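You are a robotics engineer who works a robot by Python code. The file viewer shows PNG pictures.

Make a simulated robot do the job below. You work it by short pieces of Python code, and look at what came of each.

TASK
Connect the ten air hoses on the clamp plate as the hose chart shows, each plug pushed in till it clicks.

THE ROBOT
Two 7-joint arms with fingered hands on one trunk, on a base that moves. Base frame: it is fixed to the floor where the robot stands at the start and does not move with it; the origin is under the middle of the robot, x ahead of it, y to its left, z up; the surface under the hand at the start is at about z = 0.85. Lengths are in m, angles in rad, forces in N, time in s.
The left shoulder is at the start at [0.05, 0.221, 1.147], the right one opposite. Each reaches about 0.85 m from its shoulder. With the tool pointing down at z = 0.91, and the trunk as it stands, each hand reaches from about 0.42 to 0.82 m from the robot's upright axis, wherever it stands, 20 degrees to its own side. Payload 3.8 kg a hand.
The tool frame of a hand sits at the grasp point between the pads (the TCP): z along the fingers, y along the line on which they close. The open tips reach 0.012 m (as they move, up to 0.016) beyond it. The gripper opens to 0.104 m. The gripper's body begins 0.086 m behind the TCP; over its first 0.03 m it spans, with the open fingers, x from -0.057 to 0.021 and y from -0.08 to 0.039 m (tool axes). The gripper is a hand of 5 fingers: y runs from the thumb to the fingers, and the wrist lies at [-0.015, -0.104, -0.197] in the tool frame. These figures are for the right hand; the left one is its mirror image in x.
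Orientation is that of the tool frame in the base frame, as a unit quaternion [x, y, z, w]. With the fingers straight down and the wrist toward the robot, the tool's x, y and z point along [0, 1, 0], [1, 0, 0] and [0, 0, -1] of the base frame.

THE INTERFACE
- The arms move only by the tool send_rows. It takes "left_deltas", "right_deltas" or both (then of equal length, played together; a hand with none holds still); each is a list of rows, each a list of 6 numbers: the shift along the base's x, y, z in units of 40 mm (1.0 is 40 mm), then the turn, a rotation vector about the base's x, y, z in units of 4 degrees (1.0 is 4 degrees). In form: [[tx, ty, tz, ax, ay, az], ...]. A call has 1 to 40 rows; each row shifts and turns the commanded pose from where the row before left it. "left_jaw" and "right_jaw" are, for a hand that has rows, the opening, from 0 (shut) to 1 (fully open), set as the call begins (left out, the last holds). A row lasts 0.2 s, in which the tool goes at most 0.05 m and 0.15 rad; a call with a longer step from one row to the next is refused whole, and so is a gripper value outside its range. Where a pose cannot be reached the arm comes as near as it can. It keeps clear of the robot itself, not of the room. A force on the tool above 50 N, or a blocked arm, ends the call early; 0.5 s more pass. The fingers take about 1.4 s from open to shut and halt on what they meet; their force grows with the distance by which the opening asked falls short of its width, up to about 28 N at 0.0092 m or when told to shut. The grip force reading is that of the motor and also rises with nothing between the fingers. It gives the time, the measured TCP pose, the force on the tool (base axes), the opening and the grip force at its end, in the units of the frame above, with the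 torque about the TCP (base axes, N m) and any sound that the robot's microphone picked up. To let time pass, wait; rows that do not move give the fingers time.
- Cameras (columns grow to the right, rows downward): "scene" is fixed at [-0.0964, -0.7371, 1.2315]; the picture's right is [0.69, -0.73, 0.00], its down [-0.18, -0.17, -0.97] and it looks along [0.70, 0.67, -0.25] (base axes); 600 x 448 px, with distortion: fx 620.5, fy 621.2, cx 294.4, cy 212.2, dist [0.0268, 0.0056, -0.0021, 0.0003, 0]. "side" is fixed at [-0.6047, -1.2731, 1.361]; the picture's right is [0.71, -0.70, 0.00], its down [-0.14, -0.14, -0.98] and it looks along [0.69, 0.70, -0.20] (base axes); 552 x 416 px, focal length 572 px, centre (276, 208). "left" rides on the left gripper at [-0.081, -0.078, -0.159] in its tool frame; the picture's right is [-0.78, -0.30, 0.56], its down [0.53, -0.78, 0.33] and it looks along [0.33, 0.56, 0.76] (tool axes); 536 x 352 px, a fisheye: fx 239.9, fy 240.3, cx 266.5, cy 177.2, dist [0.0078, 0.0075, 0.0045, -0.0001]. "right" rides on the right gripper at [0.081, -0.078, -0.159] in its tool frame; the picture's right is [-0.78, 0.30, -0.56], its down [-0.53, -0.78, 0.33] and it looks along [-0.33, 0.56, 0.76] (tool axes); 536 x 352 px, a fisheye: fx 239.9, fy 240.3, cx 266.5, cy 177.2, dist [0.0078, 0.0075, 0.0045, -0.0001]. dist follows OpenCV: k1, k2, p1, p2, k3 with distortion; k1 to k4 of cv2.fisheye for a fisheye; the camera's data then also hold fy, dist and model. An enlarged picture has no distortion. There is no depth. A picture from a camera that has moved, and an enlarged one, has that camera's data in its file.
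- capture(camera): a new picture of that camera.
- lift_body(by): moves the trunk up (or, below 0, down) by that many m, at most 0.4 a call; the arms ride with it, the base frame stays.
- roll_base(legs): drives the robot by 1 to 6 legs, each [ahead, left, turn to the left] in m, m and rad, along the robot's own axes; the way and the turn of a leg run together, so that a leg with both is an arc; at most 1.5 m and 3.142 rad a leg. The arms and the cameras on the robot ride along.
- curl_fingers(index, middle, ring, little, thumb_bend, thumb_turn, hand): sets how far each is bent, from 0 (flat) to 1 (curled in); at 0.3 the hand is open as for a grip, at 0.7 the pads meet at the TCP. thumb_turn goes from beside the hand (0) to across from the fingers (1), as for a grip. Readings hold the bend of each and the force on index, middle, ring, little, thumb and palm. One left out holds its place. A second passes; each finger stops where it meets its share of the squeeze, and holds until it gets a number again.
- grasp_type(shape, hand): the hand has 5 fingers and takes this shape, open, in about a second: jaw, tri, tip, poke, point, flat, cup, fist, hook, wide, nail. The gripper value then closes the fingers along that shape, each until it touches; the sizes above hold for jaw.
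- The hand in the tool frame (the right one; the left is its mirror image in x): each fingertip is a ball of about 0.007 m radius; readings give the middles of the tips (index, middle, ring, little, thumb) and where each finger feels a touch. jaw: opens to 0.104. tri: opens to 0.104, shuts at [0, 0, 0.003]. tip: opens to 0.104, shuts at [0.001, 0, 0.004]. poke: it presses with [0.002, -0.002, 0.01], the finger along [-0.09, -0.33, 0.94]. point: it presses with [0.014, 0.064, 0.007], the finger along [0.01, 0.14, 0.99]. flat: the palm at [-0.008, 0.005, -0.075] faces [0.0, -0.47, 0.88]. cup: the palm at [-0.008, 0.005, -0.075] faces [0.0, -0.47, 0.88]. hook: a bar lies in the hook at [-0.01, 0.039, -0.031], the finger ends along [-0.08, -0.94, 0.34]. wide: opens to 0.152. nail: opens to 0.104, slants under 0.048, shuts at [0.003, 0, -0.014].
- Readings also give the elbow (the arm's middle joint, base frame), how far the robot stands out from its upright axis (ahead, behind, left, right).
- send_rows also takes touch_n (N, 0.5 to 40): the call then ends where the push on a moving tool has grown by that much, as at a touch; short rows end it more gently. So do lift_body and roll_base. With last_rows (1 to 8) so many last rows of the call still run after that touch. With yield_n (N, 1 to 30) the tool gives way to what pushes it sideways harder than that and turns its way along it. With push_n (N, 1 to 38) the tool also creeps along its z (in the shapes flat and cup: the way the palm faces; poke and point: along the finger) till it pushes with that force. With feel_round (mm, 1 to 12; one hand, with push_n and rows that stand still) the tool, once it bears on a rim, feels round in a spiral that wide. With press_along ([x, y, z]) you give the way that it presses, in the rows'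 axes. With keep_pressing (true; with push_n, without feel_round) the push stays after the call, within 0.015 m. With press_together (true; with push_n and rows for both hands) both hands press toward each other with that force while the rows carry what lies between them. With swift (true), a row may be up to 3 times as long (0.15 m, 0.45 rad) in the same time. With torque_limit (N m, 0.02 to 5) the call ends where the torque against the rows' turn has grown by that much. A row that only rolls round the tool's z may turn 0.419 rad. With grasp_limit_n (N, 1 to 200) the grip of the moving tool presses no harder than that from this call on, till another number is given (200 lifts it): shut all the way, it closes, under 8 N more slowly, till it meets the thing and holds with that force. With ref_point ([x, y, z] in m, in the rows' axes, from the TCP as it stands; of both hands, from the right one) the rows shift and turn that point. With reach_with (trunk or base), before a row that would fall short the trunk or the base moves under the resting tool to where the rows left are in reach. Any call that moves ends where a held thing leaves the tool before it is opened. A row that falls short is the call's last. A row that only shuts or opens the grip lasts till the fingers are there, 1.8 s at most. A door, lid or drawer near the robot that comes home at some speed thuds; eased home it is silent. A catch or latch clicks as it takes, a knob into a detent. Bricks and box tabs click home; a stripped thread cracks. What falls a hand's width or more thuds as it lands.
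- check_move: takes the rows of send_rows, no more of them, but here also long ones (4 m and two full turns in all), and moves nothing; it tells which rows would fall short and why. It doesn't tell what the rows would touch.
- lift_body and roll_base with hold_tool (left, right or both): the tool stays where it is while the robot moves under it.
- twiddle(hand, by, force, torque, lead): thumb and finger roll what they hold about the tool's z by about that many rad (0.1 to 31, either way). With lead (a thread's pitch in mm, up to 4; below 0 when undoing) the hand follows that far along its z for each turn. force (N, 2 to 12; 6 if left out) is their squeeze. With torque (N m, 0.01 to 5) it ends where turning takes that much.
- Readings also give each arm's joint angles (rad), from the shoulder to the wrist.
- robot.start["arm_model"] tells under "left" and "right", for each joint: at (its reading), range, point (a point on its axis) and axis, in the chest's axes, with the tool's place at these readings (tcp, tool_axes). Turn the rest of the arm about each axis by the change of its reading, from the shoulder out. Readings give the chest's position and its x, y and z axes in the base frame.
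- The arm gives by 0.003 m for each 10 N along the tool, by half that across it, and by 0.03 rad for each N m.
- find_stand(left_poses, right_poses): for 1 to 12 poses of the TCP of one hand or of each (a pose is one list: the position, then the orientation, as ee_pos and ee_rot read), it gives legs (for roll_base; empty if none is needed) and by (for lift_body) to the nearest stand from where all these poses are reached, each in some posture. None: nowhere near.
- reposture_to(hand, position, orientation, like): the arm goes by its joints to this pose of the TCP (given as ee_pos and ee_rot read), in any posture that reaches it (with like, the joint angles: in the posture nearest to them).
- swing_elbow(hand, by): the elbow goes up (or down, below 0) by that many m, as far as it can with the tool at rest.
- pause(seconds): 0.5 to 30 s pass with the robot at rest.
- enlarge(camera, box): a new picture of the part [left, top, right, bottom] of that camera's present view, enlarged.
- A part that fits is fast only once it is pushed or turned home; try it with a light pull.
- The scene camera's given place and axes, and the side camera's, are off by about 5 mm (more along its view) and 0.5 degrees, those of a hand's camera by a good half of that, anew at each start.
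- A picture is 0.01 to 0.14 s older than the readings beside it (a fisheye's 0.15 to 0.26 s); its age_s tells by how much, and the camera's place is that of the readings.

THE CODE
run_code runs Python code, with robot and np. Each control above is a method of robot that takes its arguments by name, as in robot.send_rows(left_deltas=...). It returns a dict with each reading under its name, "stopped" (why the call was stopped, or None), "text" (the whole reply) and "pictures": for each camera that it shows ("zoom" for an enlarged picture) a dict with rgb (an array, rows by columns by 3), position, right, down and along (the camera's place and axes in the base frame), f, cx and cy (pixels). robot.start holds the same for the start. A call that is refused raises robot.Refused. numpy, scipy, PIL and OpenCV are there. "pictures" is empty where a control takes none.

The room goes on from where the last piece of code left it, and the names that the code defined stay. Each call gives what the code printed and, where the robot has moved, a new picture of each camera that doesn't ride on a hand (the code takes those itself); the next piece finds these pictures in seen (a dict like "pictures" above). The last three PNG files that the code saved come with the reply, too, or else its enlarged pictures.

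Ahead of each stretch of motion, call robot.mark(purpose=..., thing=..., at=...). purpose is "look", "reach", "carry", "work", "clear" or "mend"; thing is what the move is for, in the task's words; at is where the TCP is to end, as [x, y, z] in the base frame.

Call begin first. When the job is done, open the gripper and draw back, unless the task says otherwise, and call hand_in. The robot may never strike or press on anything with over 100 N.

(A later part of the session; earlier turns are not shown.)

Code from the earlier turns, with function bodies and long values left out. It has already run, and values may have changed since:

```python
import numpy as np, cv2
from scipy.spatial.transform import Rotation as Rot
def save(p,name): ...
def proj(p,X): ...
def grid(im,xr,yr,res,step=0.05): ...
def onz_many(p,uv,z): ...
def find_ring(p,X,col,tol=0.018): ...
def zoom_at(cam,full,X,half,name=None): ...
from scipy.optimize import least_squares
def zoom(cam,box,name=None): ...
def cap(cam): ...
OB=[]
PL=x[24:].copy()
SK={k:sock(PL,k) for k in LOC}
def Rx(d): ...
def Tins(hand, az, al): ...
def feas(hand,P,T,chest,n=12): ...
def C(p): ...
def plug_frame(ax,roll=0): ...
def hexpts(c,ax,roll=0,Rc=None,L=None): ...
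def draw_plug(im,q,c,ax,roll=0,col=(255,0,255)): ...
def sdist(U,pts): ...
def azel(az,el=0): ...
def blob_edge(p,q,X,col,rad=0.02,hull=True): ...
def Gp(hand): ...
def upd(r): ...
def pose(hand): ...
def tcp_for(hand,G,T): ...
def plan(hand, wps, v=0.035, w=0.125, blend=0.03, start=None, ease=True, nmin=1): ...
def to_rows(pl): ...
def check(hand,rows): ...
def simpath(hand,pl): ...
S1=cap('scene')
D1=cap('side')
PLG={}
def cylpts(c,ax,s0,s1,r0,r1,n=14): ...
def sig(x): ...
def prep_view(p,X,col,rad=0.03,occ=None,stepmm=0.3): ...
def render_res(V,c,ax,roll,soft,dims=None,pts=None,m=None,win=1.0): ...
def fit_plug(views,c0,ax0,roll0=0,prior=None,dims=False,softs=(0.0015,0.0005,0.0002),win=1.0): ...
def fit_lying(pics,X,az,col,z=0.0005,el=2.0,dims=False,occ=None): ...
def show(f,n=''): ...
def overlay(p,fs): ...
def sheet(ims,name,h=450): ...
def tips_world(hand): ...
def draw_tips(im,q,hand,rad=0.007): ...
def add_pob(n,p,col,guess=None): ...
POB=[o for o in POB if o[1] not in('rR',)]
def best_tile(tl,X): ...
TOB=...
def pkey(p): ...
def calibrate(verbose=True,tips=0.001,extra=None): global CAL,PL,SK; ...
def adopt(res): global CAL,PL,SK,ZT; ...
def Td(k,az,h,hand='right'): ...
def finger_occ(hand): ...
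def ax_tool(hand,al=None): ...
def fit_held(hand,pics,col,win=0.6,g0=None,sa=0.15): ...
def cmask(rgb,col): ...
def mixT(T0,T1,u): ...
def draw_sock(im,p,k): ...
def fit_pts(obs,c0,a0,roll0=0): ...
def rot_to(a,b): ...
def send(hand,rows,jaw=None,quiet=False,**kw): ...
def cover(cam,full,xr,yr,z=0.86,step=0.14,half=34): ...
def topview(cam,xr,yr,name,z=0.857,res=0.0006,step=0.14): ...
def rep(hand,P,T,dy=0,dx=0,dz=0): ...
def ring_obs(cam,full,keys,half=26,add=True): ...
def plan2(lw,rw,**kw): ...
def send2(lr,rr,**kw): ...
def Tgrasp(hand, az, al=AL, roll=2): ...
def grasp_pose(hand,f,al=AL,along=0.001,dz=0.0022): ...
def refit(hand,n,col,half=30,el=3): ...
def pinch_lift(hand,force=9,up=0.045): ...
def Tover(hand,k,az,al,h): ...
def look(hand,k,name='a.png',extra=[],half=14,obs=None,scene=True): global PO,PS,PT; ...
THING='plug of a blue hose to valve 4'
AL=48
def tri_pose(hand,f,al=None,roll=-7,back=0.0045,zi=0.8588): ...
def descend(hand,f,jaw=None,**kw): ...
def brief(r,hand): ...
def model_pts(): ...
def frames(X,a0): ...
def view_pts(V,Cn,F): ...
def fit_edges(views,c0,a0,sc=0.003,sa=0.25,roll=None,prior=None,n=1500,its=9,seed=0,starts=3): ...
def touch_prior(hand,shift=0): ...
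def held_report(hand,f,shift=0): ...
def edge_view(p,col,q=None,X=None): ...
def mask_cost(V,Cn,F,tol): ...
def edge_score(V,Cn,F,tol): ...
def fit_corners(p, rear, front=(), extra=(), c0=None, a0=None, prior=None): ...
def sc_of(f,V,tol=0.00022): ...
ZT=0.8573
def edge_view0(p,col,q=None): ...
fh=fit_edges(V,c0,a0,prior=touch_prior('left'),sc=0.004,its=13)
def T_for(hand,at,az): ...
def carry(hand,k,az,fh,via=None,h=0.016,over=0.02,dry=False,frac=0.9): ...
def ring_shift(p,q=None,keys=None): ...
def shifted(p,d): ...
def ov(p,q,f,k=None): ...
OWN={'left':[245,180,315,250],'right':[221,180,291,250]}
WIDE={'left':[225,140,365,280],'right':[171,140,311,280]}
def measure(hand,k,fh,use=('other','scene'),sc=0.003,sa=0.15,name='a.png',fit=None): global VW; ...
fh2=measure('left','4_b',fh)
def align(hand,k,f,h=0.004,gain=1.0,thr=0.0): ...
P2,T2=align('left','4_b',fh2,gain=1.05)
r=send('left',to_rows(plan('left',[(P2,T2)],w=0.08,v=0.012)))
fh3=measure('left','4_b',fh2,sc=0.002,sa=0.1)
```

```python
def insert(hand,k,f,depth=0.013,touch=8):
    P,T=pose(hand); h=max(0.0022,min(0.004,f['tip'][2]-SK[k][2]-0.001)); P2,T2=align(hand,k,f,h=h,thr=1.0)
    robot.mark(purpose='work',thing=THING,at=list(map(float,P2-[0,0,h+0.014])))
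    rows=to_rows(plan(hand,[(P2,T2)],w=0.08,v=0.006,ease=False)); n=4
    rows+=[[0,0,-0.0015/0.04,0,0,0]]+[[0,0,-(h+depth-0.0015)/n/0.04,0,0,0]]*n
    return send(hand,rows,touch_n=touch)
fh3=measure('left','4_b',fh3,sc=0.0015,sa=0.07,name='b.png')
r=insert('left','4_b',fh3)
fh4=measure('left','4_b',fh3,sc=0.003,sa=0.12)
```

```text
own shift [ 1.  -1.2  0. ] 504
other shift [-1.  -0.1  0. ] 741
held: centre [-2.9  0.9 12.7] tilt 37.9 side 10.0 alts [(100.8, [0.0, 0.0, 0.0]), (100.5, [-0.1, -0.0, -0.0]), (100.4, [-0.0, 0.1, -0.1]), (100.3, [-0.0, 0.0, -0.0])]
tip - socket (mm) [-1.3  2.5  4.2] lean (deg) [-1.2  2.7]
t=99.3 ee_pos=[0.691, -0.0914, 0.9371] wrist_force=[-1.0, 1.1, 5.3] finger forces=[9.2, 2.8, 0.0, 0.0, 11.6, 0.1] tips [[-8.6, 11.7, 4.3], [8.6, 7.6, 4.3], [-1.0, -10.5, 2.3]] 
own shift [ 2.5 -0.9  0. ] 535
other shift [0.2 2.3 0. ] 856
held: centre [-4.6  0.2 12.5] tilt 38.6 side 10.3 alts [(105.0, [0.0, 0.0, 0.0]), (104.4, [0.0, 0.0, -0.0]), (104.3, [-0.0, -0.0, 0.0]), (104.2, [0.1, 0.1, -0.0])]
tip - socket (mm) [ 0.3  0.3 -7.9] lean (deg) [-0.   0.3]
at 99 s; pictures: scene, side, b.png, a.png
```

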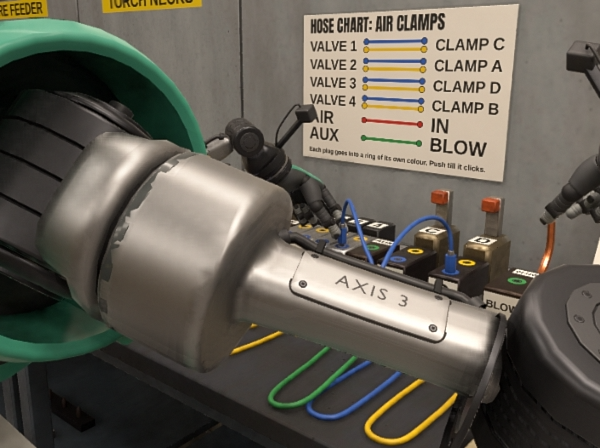

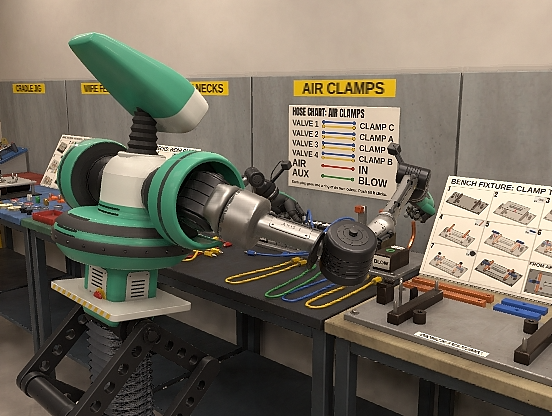

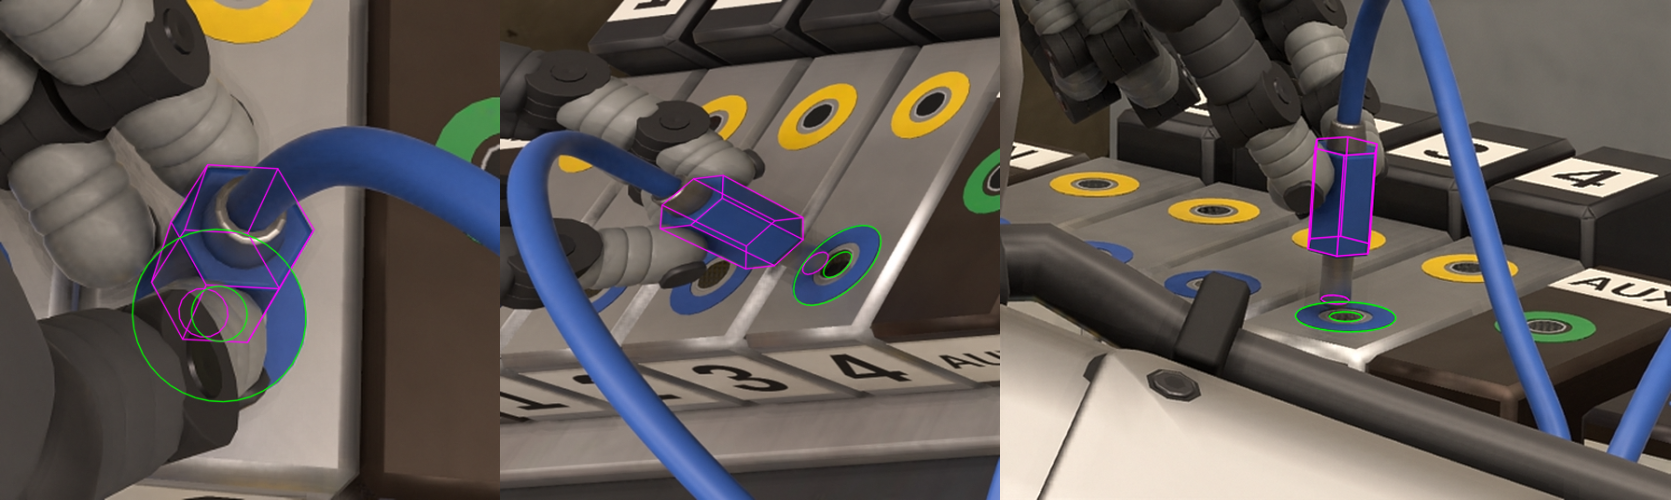

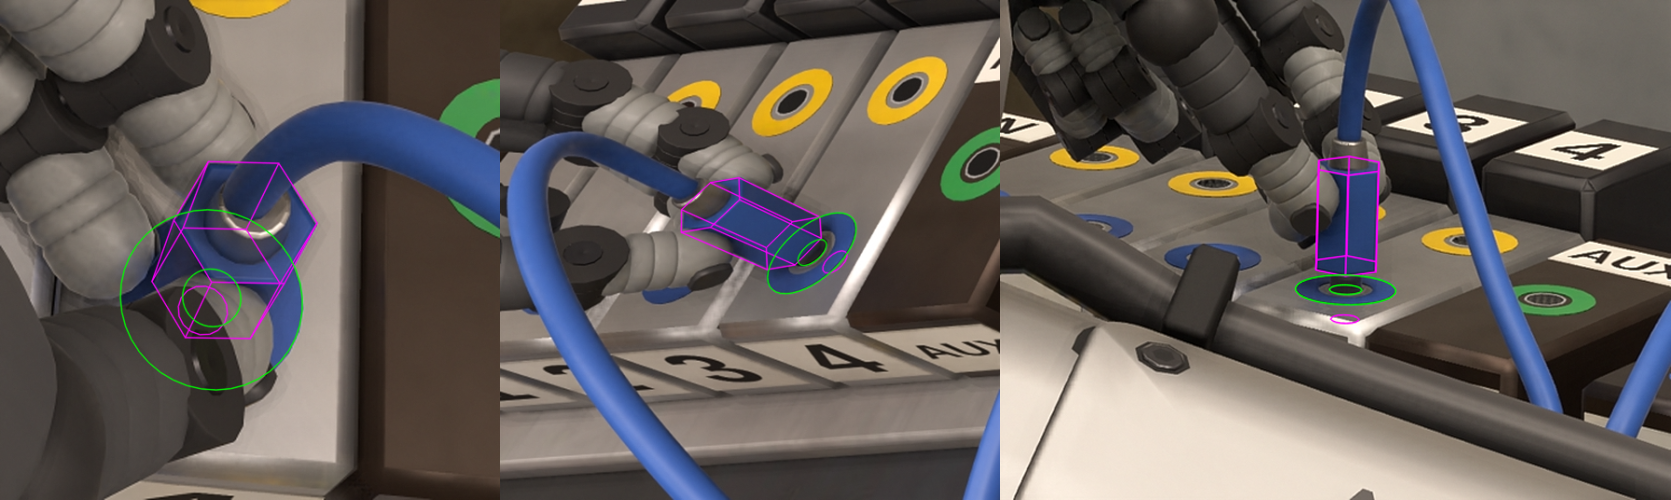

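```python
r=send('left',[[0]*6]*6,jaw=0.0,grasp_limit_n=20,push_n=24,press_along=[0,0,-1]); print(r.get('left_touch'))
a=zoom('left',OWN['left']); b=zoom_at('right',C(cap('right')),SK['4_b']+[0,0,0.015],22); c=zoom_at('scene',C(S1),SK['4_b']+[0,0,0.015],37); sheet([a,b,c],'a.png',500)
```

```text
t=101.1 ee_pos=[0.6899, -0.0873, 0.9233] wrist_force=[-3.8, 8.0, 13.2] finger forces=[14.1, 16.0, 0.0, 0.1, 16.2, 0.0] tips [[-7.5, 5.2, 3.7], [9.7, -2.4, -2.0], [-1.0, -5.4, 0.9]] ['heard: snap']
[[-0.0107, 0.0018, 0.0053], [0.0117, -0.0016, 0.0037], None, None, [-0.0035, -0.007, 0.0073]]
at 101 s; pictures: scene, side, a.png
```

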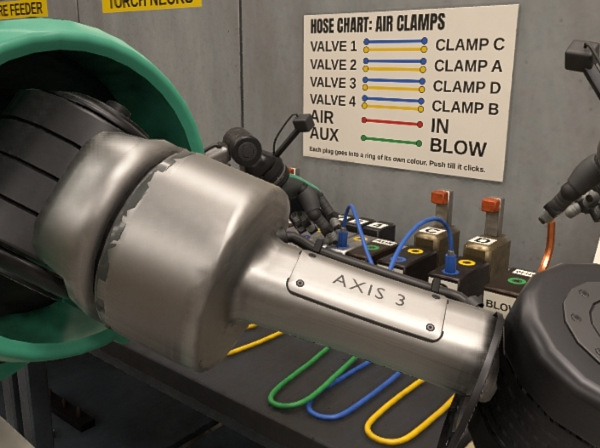

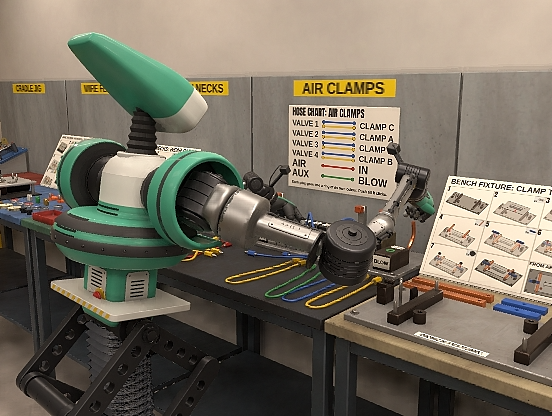

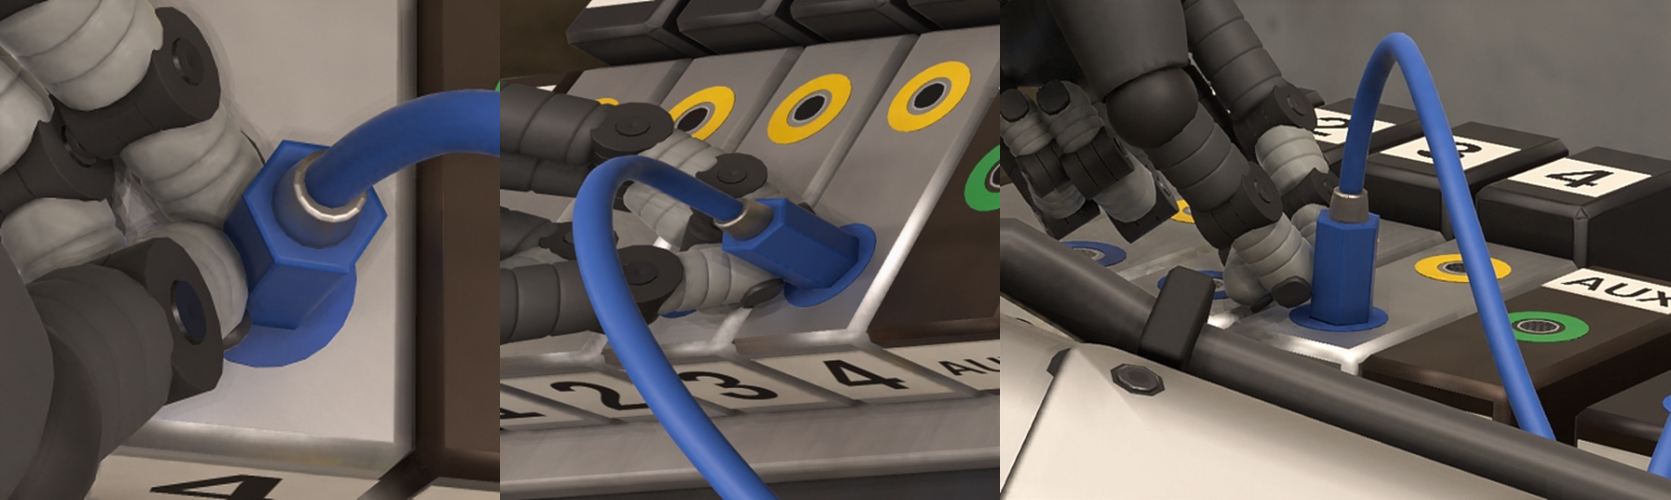

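```python
P,T=pose('left'); bk=-azel(-65); Pe=P+bk*0.05+[0,0,0.085]
robot.mark(purpose='clear',thing='blue hose at valve 4',at=list(map(float,Pe)))
r=send('left',to_rows(plan('left',[(P+bk*0.004+[0,0,0.014],T,0.008),(P+bk*0.02+[0,0,0.035],T,0.015),(Pe+[0,0,0.013],T)],v=0.025)),jaw=0.28,grasp_limit_n=12)
tl=topview('left',(0.44,0.76),(-0.30,0.12),'a.png',res=0.0005,step=0.11)
R2=cap('right'); b=zoom_at('right',C(R2),[0.6,-0.12,0.88],60,'b.png')
```

```text
t=104.2 ee_pos=[0.6691, -0.0469, 1.0103] wrist_force=[-0.3, 0.0, -0.4] finger forces=[0.0, 0.1, 0.0, 0.0, 0.0, 0.1] tips [[-10.2, 20.8, 4.8], [8.8, 22.2, 4.4], [-0.5, -22.4, 2.0]]
at 106 s; pictures: scene, side, a.png, b.png
```

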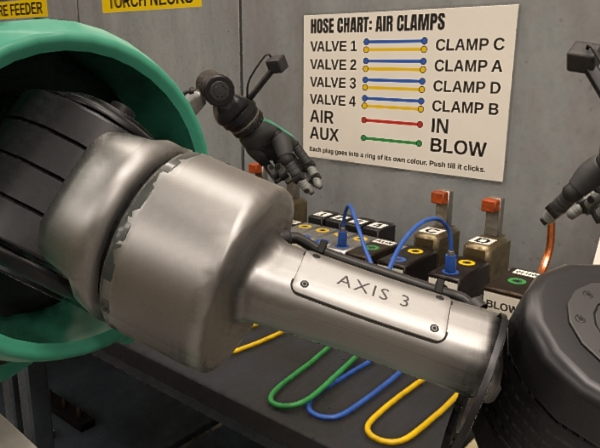

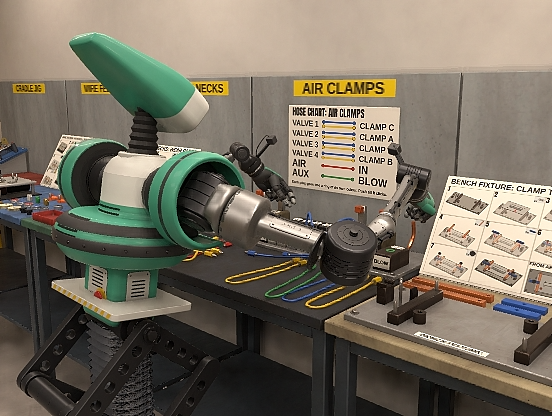

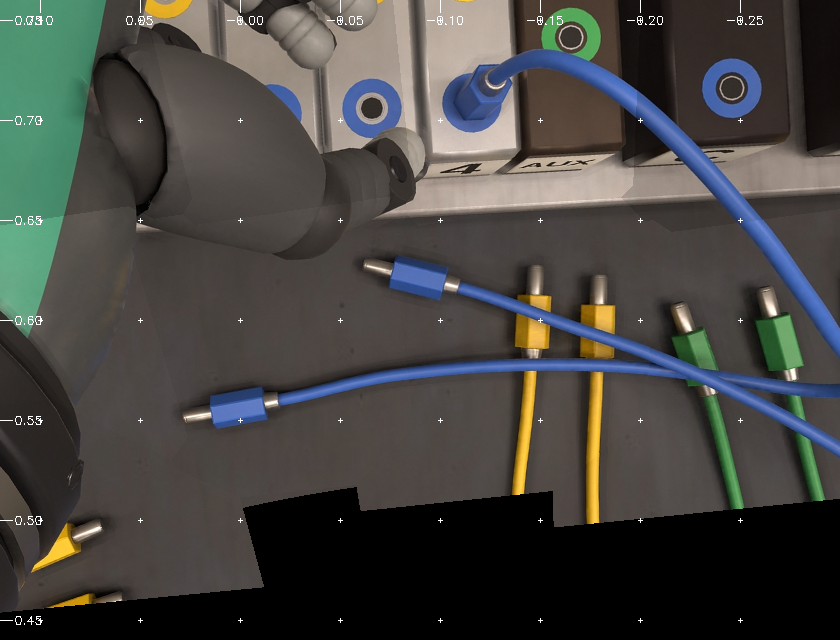

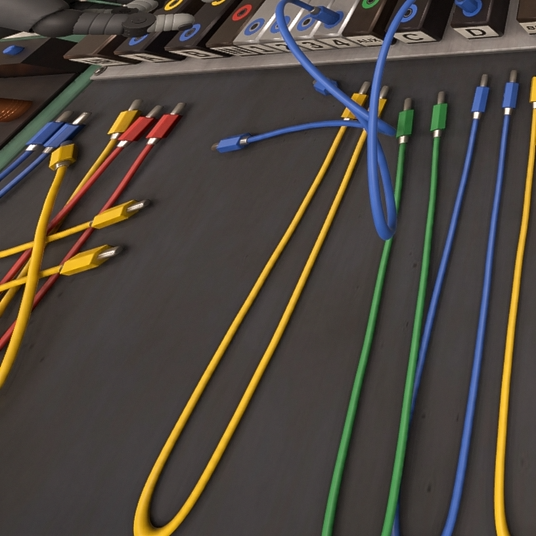

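```python
lib9=r'''
def hand_spheres(hand,P,T,open_=True):
    o=0.008 if open_ else 0
    ch=[[(0.008,0.013+o,0.004,7),(0.010,0.025+o,-0.008,9),(0.012,0.035+o,-0.026,9),(0.013,0.028,-0.068,11)],
        [(-0.009,0.012+o,0.004,7),(-0.009,0.025+o,-0.010,9),(-0.008,0.036+o,-0.03,9),(-0.006,0.029,-0.073,11)],
        [(-0.026,0.027,-0.07,11),(-0.026,0.015,-0.028,9),(-0.026,-0.008,-0.035,8),(-0.025,-0.007,-0.055,7)],
        [(-0.046,0.022,-0.07,11),(-0.042,0.012,-0.037,9),(-0.038,-0.008,-0.043,8),(-0.037,-0.008,-0.061,7)],
        [(0,-0.014-o,0.003,7),(0,-0.022-o,-0.018,10),(0,-0.031-o,-0.055,11),(0.004,-0.04,-0.095,18)],
        [(0.005,0.018,-0.08,17),(0.0,-0.03,-0.12,22)],[(-0.038,0.013,-0.082,17),(-0.032,-0.03,-0.12,22)],[(-0.016,0.018,-0.083,17),(-0.015,-0.055,-0.135,36),(-0.015,-0.104,-0.197,42)],
        [(0.087,-0.088,-0.173,22),(0.03,-0.11,-0.2,8)]]
    S=[]
    for c in ch:
        c=np.array(c,float); c[:,3]/=1000
        for a,b in zip(c[:-1],c[1:]):
            n=int(np.linalg.norm(b[:3]-a[:3])/0.008)+1; S+=[a+(b-a)*i/n for i in range(n)]
        S.append(c[-1])
    S=np.array(S); S[:,0]*=1 if hand=='right' else -1
    return S[:,:3]@T.T+P,S[:,3]
def carve(pics,xr=(0.42,0.84),yr=(-0.46,0.40),zr=(0.868,1.09),res=0.004,need=None,cols='byrg'):
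    G=np.stack(np.meshgrid(np.arange(*xr,res),np.arange(*yr,res),np.arange(*zr,res),indexing='ij'),-1).reshape(-1,3); out={}
    U=[np.round(proj(C(p),G)).astype(int) for p in pics]
    for col in cols:
        cnt=np.zeros(len(G),int)
        for p,u in zip(pics,U):
            m=cmask(p['rgb'],col); m=cv2.dilate(m,np.ones((2,2),np.uint8)); h,w=m.shape; ok=(u[:,0]>=0)&(u[:,0]<w)&(u[:,1]>=0)&(u[:,1]<h)
            cnt[ok]+=m[u[ok,1],u[ok,0]]
        out[col]=G[cnt>=(need or len(pics))]
    return out
def plot3(cl,hands=(),name='c.png',xr=(0.42,0.84),yr=(-0.46,0.40)):
    res=0.0008; W=int((yr[1]-yr[0])/res); top=np.full((int((xr[1]-xr[0])/res),W,3),40,np.uint8); zr=(0.85,1.1); fr=np.full((int(0.25/res),W,3),40,np.uint8)
    tp=lambda X:(int((yr[1]-X[1])/res),int((xr[1]-X[0])/res)); fp=lambda X:(int((yr[1]-X[1])/res),int((zr[1]-X[2])/res))
    cm=lambda z:tuple(int(a) for a in cv2.applyColorMap(np.uint8([[np.clip((z-0.85)/0.22*255,0,255)]]),cv2.COLORMAP_JET)[0,0][::-1])
    for k,S in SK.items(): cv2.circle(top,tp(S),15,(150,150,150),1); cv2.circle(fr,fp(S),3,(150,150,150),1)
    for X,r in hands:
        for i in np.argsort(-X[:,2]): cv2.circle(top,tp(X[i]),int(r[i]/res),cm(X[i,2]-r[i]),1); cv2.circle(fr,fp(X[i]),int(r[i]/res),(120,120,120),1)
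    cc=dict(b=(80,130,255),y=(255,220,0),r=(255,60,60),g=(60,220,60))
    for col,G in cl.items():
        for X in G[np.argsort(G[:,2])]: cv2.circle(top,tp(X),2,cm(X[2]),-1); cv2.circle(fr,fp(X),1,cc[col],-1)
    save(np.vstack([grid(top,xr,yr,res),grid(fr,zr,yr,res)]),name)
def draw_hand(p,X,r,col=(255,0,255)):
    im=p['rgb'].copy(); q=C(p)
    for x,rr in zip(X,r):
        d=np.linalg.norm(x-q['position']); u=proj(q,x)
        if np.abs(u).max()<3000: cv2.circle(im,(int(u[0]),int(u[1])),int(q['f']*rr/d),col,1,cv2.LINE_AA)
    return im
'''
open('lib9.py','w').write(lib9); exec(lib9)
L2=cap('left'); R2=cap('right')
for n,xy,az in[('P1',(0.557,0.0),100),('P3',(0.622,-0.089),75)]:
    X=np.r_[xy,ZT]; pp=[zoom_at('left',C(L2),X,25),zoom_at('right',C(R2),X,13)]
    PLG[n]=fit_lying(pp,X,az,'b',z=0.002,el=10); show(PLG[n],n)
cl=carve([L2,R2],cols='b')
Pg,T=tri_pose('left',PLG['P3'],52); plot3(cl,[hand_spheres('left',Pg,T)],yr=(-0.4,0.15))
a=zoom('scene',[220,50,440,290]); sheet([draw_hand(a,*hand_spheres('left',*pose('left'))),overlay(pp[0],PLG['P3']),overlay(pp[1],PLG['P3'])],'a.png',450)
```

```text
P1 [5.575e-01 2.000e-04 8.599e-01] az 100.5 el -0.8 roll -0 cost 12.2 
P3 [ 0.6215 -0.0885  0.8614] az 75.3 el -9.7 roll -1 cost 52.8
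at 115 s; pictures: c.png, a.png
```

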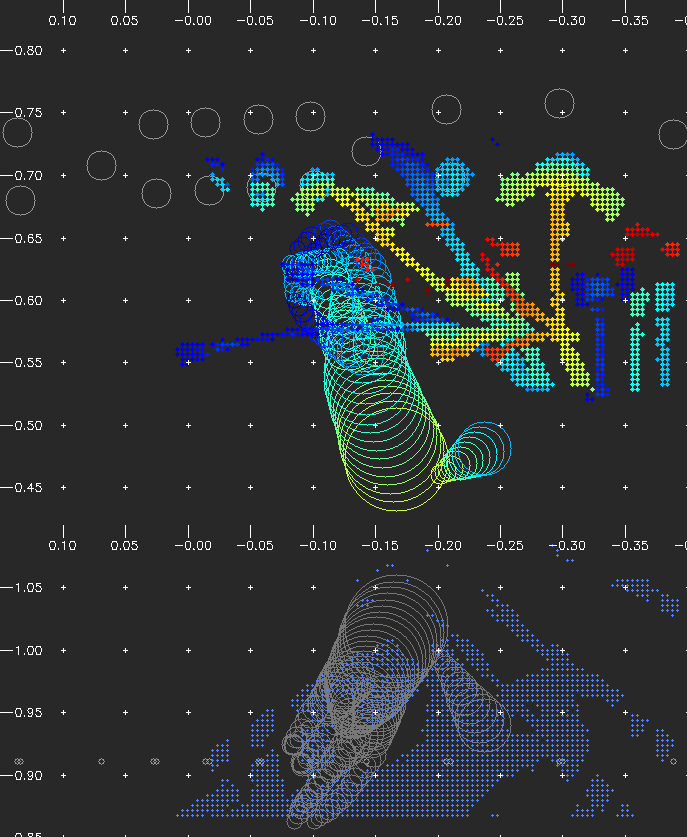

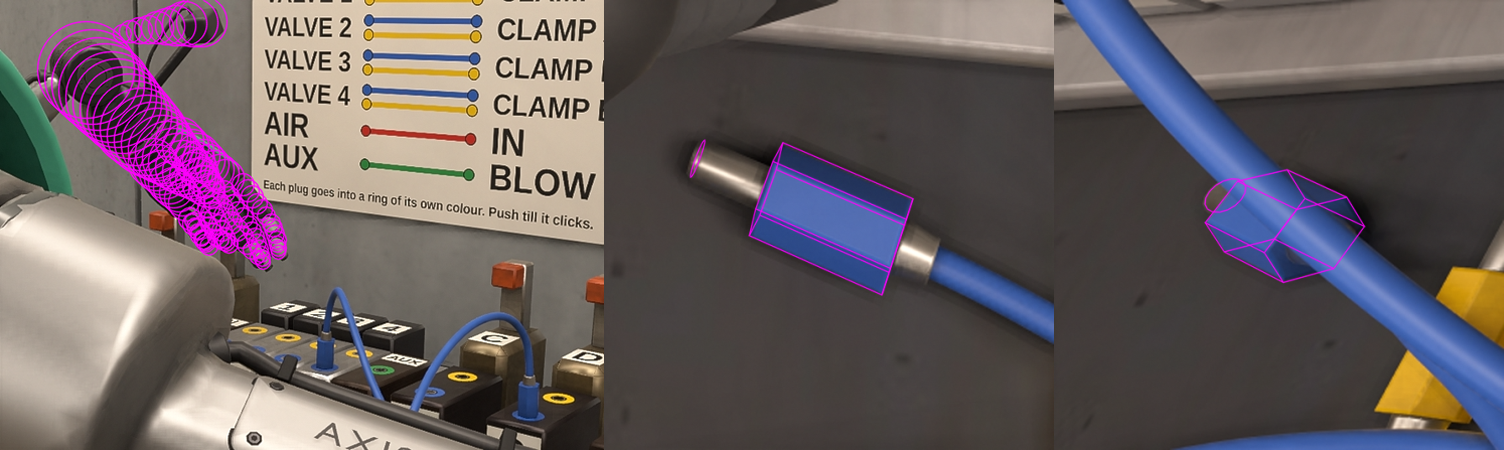

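```python
def tri_pose(hand,f,al=None,roll=-7,back=0.0040,zi=0.8597):
    al=(AL if al is None else al)+np.clip(-f.get('el',0),0,15)*0.8; T=Tgrasp(hand,f['az'],al,roll); s=1 if hand=='right' else -1
    idx=T@np.array([0.008*s,0.0215,0.0037]); a=azel(f['az']); zax=f['c'][2]-0.008*f['ax'][2]
    z=max(zi,zax+0.0005)-idx[2]; P=np.r_[f['c'][:2],0]-back*a+[0,0,z]; n=T[:,1]; nh=n*[1,1,0]
    P+=nh*((np.r_[f['c'][:2],max(f['c'][2],ZT)]-P)@n)/(nh@n)
    return P,T
def refit(hand,n,col,half=30,sz=0.001):
    full=cap(hand); f0=PLG[n]; p=zoom_at(hand,C(full),f0['c'],half); V=[edge_view(p,col,X=f0['c'])]
    pr=lambda Cn,F:0.5*((Cn[:,2]-f0['c'][2])/sz)**2
    f=fit_edges(V,f0['c'],f0['ax'],sc=0.0025,sa=0.07,roll=f0['roll'],prior=pr,its=12,starts=2); show(f,n); print(' shift',np.round((f['c']-f0['c'])*1000,1),f['alts']); return f,overlay(p,f)
def reach(hand,n,via=(),al=None,jaw=0.28,h=0.04,dry=False,other=None,**kw):
    f=PLG[n]; Pg,Tg=tri_pose(hand,f,al,**kw); P,T=pose(hand); pre=Pg+[0,0,h]-0.006*azel(f['az'])
    pts=[np.array(v) for v in via]+[pre+[0,0,0.02]]; L=np.cumsum([np.linalg.norm(b-a) for a,b in zip([P]+pts[:-1],pts)])
    wps=[(v,mixT(T,Tg,l/L[-1])) for v,l in zip(pts,L)]+[(pre,Tg,0.018)]; pl=plan(hand,wps,v=0.035,w=0.13)
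    if dry:
        o=simpath(hand,pl); print(len(pl[0]),'turn',np.round(np.degrees(Rot.from_matrix(Tg@T.T).as_rotvec())),np.round(o[-1][0],2),check(hand,to_rows(pl)).split('\n')[0]); return pl
    robot.mark(purpose='reach',thing=THING,at=list(map(float,Pg)))
    if other is None: return send(hand,to_rows(pl),jaw=jaw)
    oh='left' if hand=='right' else 'right'; n_=max(len(pl[0]),len(plan(oh,other)[0]))
    rows={hand:to_rows(plan(hand,wps,v=0.035,w=0.13,nmin=n_)),oh:to_rows(plan(oh,other,nmin=n_))}
    return send2(rows['left'],rows['right'],**{hand+'_jaw':jaw})
PLG['P3']['c'][2]=0.8595
THING='free plug of the clamp D hose, for valve 3'
pl=reach('left','P3',via=[(0.615,-0.05,0.985)],dry=True)
r=reach('left','P3',via=[(0.615,-0.05,0.985)])
f,im=refit('left','P3','b',sz=0.002); PLG['P3']=f; R2=cap('right'); b=zoom_at('right',C(R2),[0.6,-0.14,0.92],45); sheet([im,b],'a.png',500)
```

```text
15 turn [ 75.  -9. -36.] [ 1.23  0.4  -1.25  1.68  0.19 -1.61  0.65] every row is in reach
t=121.5 ee_pos=[0.6187, -0.0987, 0.9074] wrist_force=[0.9, 0.1, -0.8] finger forces=[0.0, 0.0, 0.0, 0.0, 0.1, 0.1] tips [[-10.2, 20.8, 4.8], [8.8, 22.2, 4.4], [-0.5, -22.4, 2.0]] 
P3 [ 0.6192 -0.0864  0.8568] az 75.6 el -9.6 roll -0 cost -50.4 
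 shift [-2.3  2.1 -2.7] [(50.4, [0.0, 0.0, 0.0]), (50.4, [0.1, 0.1, -0.1])]
at 121 s; pictures: scene, side, a.png
```

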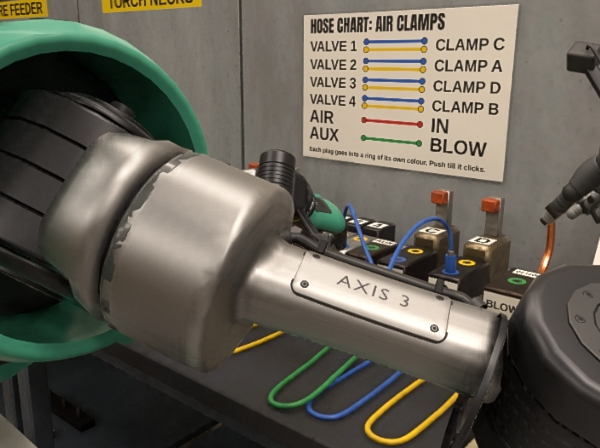

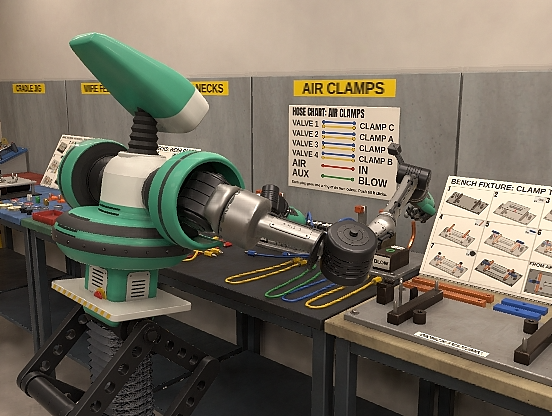

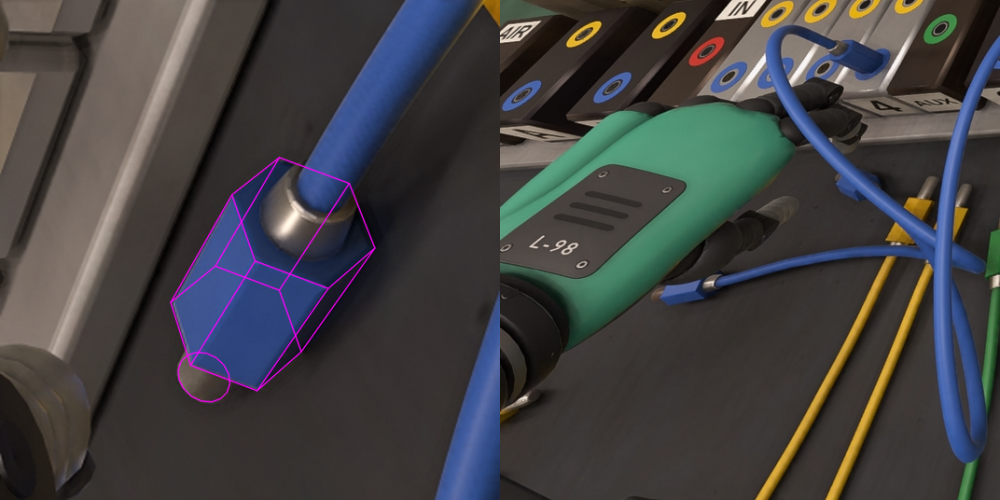

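```python
def add_rings(ps):
    seen_=set((o[0],o[1],pkey(o[2])) for o in OB); n=0
    for p in sorted(ps,key=lambda p:-p['f']):
        q=C(p); q['rgb']=p['rgb']
        for k2 in SK:
            if (p['cam'],k2,pkey(p)) in seen_: continue
            u=proj(q,SK[k2])
            if not(0<u[0]<536 and 0<u[1]<536): continue
            b=find_ring(q,SK[k2],k2[-1],tol=0.008)
            if b is not None and b[3]<0.00025 and abs(b[2]-0.0125)<0.0005: OB.append((p['cam'],k2,{a:p[a] for a in p if a!='rgb'},b[1])); seen_.add((p['cam'],k2,pkey(p))); n+=1
    return n
print(add_rings(tl),add_rings([VW['other'][0]]))
pt=zoom('left',[240,160,330,262]); save(draw_tips(pt['rgb'].copy(),C(pt),'left'),'a.png'); print(proj(C(pt),tips_world('left')[[0,1,4]]))
```

```text
2 2
[[184.46783527 146.34527829]
 [ 99.21508026 193.77315604]
 [211.46120437 395.57284063]]
at 121 s; pictures: a.png
```

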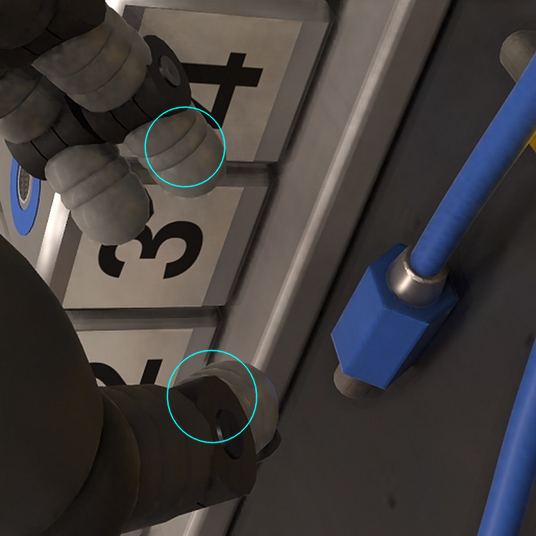

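```python
tw=tips_world('left'); meta={a:pt[a] for a in pt if a!='rgb'}
TOB+=[('left',tw[0],meta,np.array([187,157.])),('left',tw[1],meta,np.array([110,204.])),('left',tw[4],meta,np.array([226,404.]))]
POB=[o for o in POB if o[1] not in('P1','P2','P3')]
# plug P1 lies flat and is seen from three poses
PLG['P1b']=dict(PLG['P1']); PLG['P1b']['c']=np.r_[PLG['P1']['c'][:2],ZT]
for p in [best_tile(tl,PLG['P1b']['c']),zoom_at('left',C(cap('left')),PLG['P1b']['c'],25),zoom_at('right',C(R2),PLG['P1b']['c'],13)]:
    if p is not None: f=add_pob('P1b',p,'b'); print(np.round((f['c']-PLG['P1b']['c'])*1000,1),round(f['cost'],1))
OB0=list(OB); print(len(OB),sorted({(o[0],pkey(o[2])) for o in OB}))
res_=calibrate(tips=0.0008,extra=lambda D,pl,zt:[(zt-0.8575)/0.0003])
```

```text
[-0.9  0.4  0.3] 1.9
[-2.9  0.8 -1.8] 18.4
[-0.8  1.3  1.1] 123.6
91 [('left', (np.float64(0.453), np.float64(0.2), np.float64(1.341))), ('left', (np.float64(0.474), np.float64(0.022), np.float64(1.342))), ('left', (np.float64(0.614), np.float64(-0.035), np.float64(1.198))), ('right', (np.float64(0.402), np.float64(-0.053), np.float64(1.332))), ('right', (np.float64(0.56), np.float64(-0.502), np.float64(1.21))), ('right', (np.float64(0.649), np.float64(-0.451), np.float64(1.226))), ('scene', (np.float64(-0.096), np.float64(-0.737), np.float64(1.232))), ('side', (np.float64(-0.605), np.float64(-1.273), np.float64(1.361)))]
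rms rings 0.29 plugs 0.63 tips [-1.1  0.5 -0.1  0.8  1.5 -1.1 -0.4 -1.  -0.6 -0.2]
scene [-4.9   3.88  7.36 -0.04  0.2   0.04]
side [-2.57 -0.18  2.67 -0.25  0.16 -0.01]
left [ 1.02  1.24 -5.5  -0.41  0.26  0.46]
right [ 0.76  4.21 -1.67 -0.09  0.28  0.23]
plate [ 0.6894 -0.0383  0.9117  0.0522] zt 0.8574 sd [0.5 0.4 0.4 1.3 0.3]
views [[-0.39, -0.71, 0.23, 0.13, -0.04, -0.04], [0.36, 0.43, -0.04, -0.14, 0.1, 0.09], [0.34, -0.04, -0.53, 0.03, 0.08, -0.04], [0.23, 0.12, 0.25, -0.04, 0.02, -0.01], [-0.46, 0.12, -0.01, -0.01, -0.05, 0.04], [0.17, -0.2, 0.15, 0.05, 0.06, 0.03], [-0.04, 0.02, -0.06, -0.01, -0.02, -0.0], [-0.17, 0.56, 0.07, -0.07, -0.03, 0.05], [0.25, 0.06, -0.23, 0.01, -0.03, -0.06]]
at 121 s; pictures: 410_zoom.png, 411_zoom.png
```

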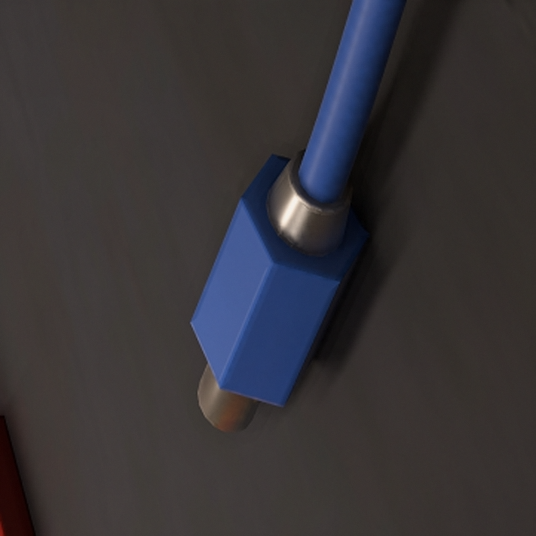

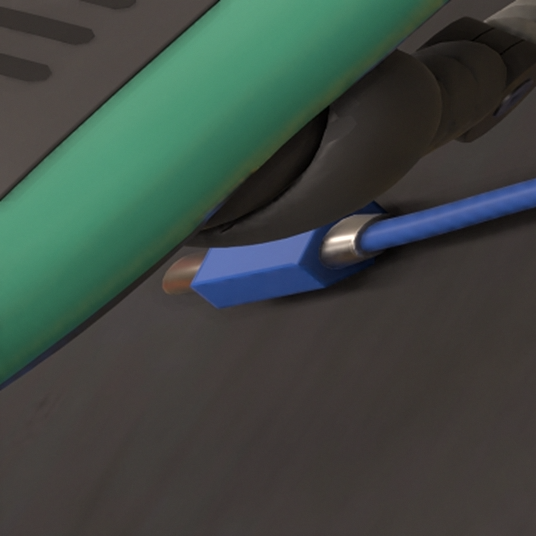

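```python
POB=POB[:-1]; adopt(res_); ZT=0.8575
def grab(hand,n,col,force=12,up=0.045,upv=None,**kw):
    f=PLG[n]; r=descend(hand,f,**kw)
    r=send(hand,[[0]*6]*4,jaw=0.0,grasp_limit_n=force); P,T=pose(hand)
    robot.mark(purpose='carry',thing=THING,at=list(map(float,DEST+[0,0,0.045])))
    r=send(hand,to_rows(plan(hand,[(P+[0,0,0.008],T,0.006),(P+([0,0,up] if upv is None else upv),T)],v=0.025))); print(r.get(hand+'_touch'))
    return held(hand,col)
def held(hand,col,al=38,name='b.png'):
    P,T=pose(hand); p=zoom(hand,OWN[hand]); s=1 if hand=='right' else -1
    a0=T@ax_tool(hand,al); c0=P+T@np.array([0.003*s,0,0.004])+0.007*a0
    f=fit_edges([edge_view(p,col,X=c0)],c0,a0,prior=touch_prior(hand),sc=0.004,its=13,starts=4); held_report(hand,f)
    sheet([p,overlay(p,f)],name,450); return f
PLG['P3']['c'][2]=0.8595
f,im=refit('left','P3','b',sz=0.001); PLG['P3']=f; DEST=SK['3_b']
fh=grab('left','P3','b')
carry('left','3_b',-55,fh,dry=True)
```

```text
P3 [ 0.6207 -0.0863  0.8582] az 75.6 el -9.8 roll -0 cost -50.3 
 shift [ 1.4  0.1 -1.3] [(50.3, [0.0, 0.0, 0.0]), (49.7, [0.0, 0.0, 0.1])]
t=122.7 ee_pos=[0.6209, -0.0892, 0.8659] wrist_force=[0.4, -0.6, 0.9] finger forces=[0.0, 0.0, 0.0, 0.1, 1.5, 0.1] tips [[-10.2, 20.8, 4.8], [8.8, 22.2, 4.4], [-0.5, -22.4, 2.0]] 
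t=124.3 ee_pos=[0.6205, -0.0894, 0.8662] wrist_force=[0.0, 0.4, 2.8] finger forces=[6.3, 6.7, 0.0, 0.1, 10.6, 0.0] tips [[-8.1, 13.1, 4.4], [9.1, 11.7, 3.9], [1.0, -11.3, 3.2]] 
t=125.9 ee_pos=[0.6207, -0.0895, 0.9103] wrist_force=[0.0, 0.5, 0.3] finger forces=[4.6, 2.8, 0.0, 0.0, 6.1, 0.0] tips [[-8.1, 13.1, 4.4], [9.1, 10.1, 2.9], [-0.4, -10.8, 3.0]] 
[[-0.0066, 0.0087, 0.0029], [0.0054, 0.007, 0.0086], None, None, [-0.0018, -0.006, 0.0055]]
held: centre [-0.7  0.5 11.4] tilt 34.1 side 0.7 alts [(28.1, [0.0, 0.0, 0.0]), (27.9, [-0.0, -0.0, 0.0]), (27.8, [-0.1, -0.1, 0.0]), (27.8, [-0.0, -0.1, 0.0])]
15 turn [-70.  -5.  40.] [ 0.98  0.47 -0.63  1.65  0.41 -1.35  1.43] every row is in reach
tip path [[0.632, -0.06, 0.892], [0.636, -0.06, 0.904], [0.64, -0.062, 0.918], [0.645, -0.064, 0.933], [0.658, -0.064, 0.941], [0.676, -0.061, 0.944], [0.689, -0.059, 0.94], [0.69, -0.059, 0.928]]
at 126 s; pictures: scene, side, b.png
```

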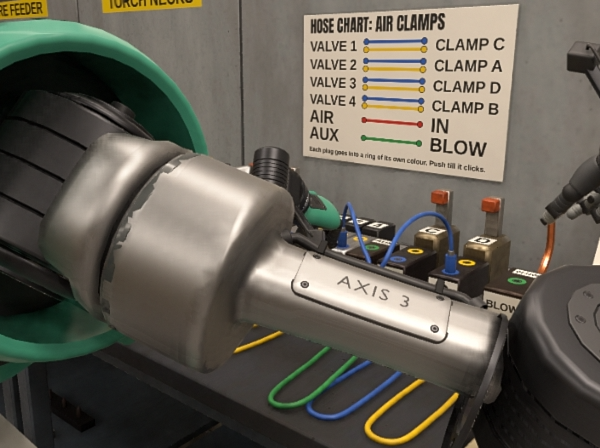

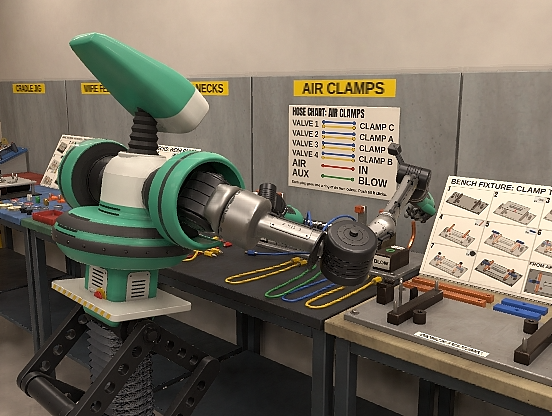

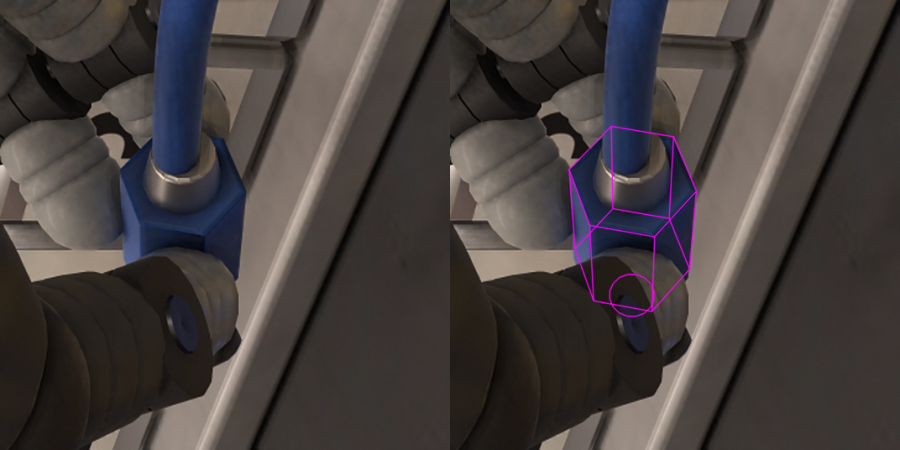

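```python
def leaned(fh,side=0,tilt=0,hand='left'):
    # expected seat of the plug once the hose hangs on it
    s=1 if hand=='right' else -1; al=np.arctan2(-s*fh['at'][0],fh['at'][2])+np.radians(tilt); sd=np.arcsin(fh['at'][1])+np.radians(side)
    at=np.array([-s*np.sin(al)*np.cos(sd),np.sin(sd),np.cos(al)*np.cos(sd)]); return dict(at=at,ct=fh['ct']+0.007*(at-fh['at']))
fe=leaned(fh,8,2)
r=carry('left','3_b',-55,fe,via=[(0.635,-0.06,0.965)],h=0.010)
fh2=measure('left','3_b',fe)
```

```text
t=129.7 ee_pos=[0.6848, -0.0532, 0.9572] wrist_force=[0.4, 0.1, -0.8] finger forces=[4.7, 2.7, 0.0, 0.0, 6.3, 0.0] tips [[-8.1, 13.1, 4.4], [9.1, 10.1, 2.9], [1.1, -11.3, 2.8]] 
own shift [ 2.1 -1.   0. ] 708
other shift [ 1.1 -0.4  0. ] 627
held: centre [-3.1  1.9  9.8] tilt 35.8 side 4.1 alts [(55.3, [0.0, 0.0, 0.0]), (55.0, [0.1, 0.2, -0.0]), (54.4, [0.1, 0.2, -0.0]), (-3.9, [0.2, 0.4, 0.0])]
tip - socket (mm) [-4.2 -0.5 12.2] lean (deg) [-4.  -2.7]
at 130 s; pictures: scene, side, a.png
```

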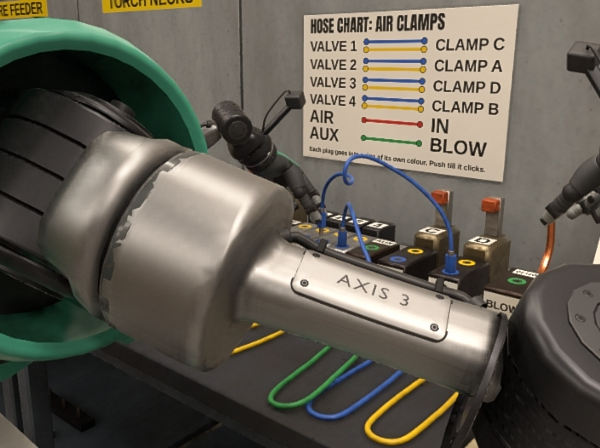

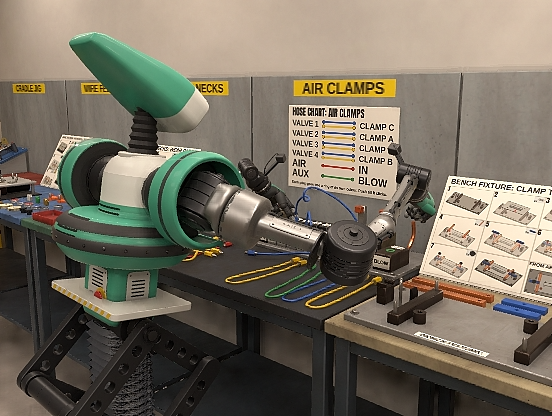

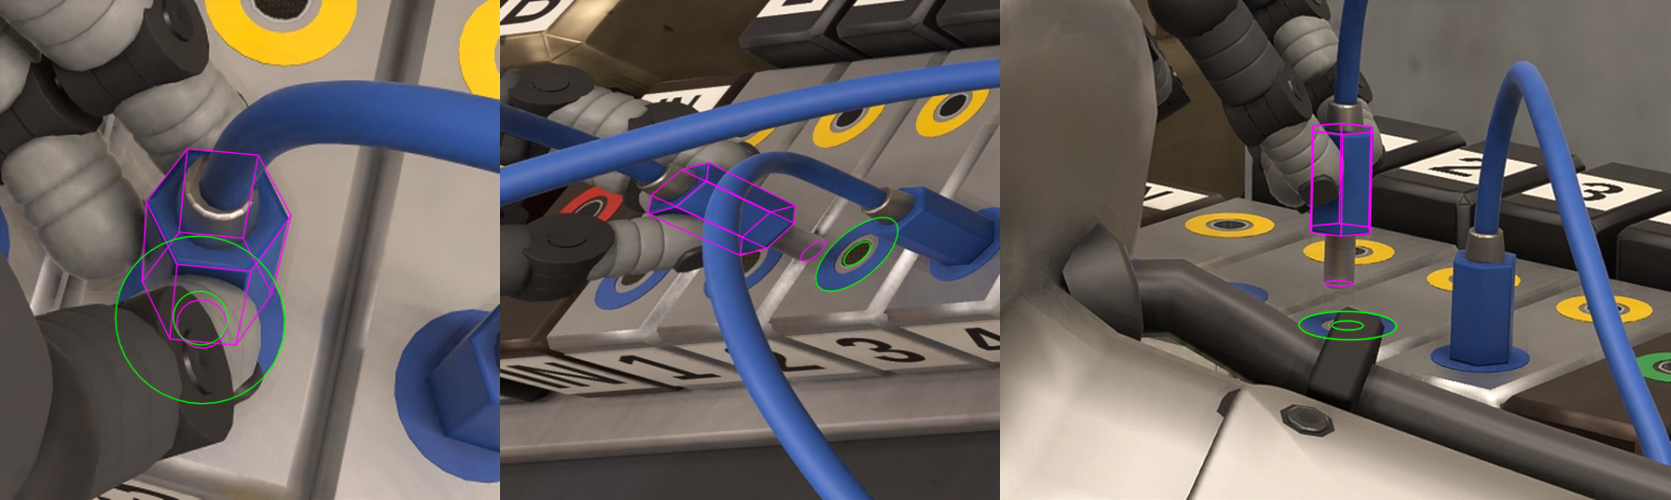

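```python
def seat(hand,k,f,use=('other','scene'),fit=None,tolxy=0.0035,minscore=30):
    P2,T2=align(hand,k,f,h=0.0045,thr=1.5)
    r=send(hand,to_rows(plan(hand,[(P2,T2)],w=0.08,v=0.012)))
    f=measure(hand,k,f,use=use,sc=0.002,sa=0.1,name='b.png',fit=fit)
    if f['score']<minscore or np.linalg.norm((f['tip']-SK[k])[:2])>tolxy: print('NOT INSERTED'); return f,False
    r=insert(hand,k,f); f=measure(hand,k,f,use=use,sc=0.003,sa=0.12,fit=fit); return f,True
fh3,ok=seat('left','3_b',fh2)
```

```text
t=133.9 ee_pos=[0.6851, -0.0531, 0.957] wrist_force=[0.6, 0.2, 0.2] finger forces=[0.0, 0.0, 0.0, 0.1, 0.0, 0.1] tips [[-8.7, 5.3, 3.9], [8.9, 3.9, 3.0], [-0.4, -1.9, 2.1]] ['stopped in row 1 (left hand): the held thing left the tool; the commanded pose is now the measured one']
own shift [ 2.  -1.3  0. ] 936
other shift [ 1.  -0.3  0. ] 1067
held: centre [-3.9  3.   8.5] tilt 32.3 side -6.2 alts [(-31.1, [0.0, 0.0, 0.0]), (-32.0, [0.0, 0.0, -0.0]), (-33.8, [-0.4, 5.1, -0.1]), (-41.2, [0.2, 1.7, -1.1])]
tip - socket (mm) [-5.7 -3.3 14.3] lean (deg) [-10.2 -11.5]
NOT INSERTED
at 134 s; pictures: scene, side, b.png
```

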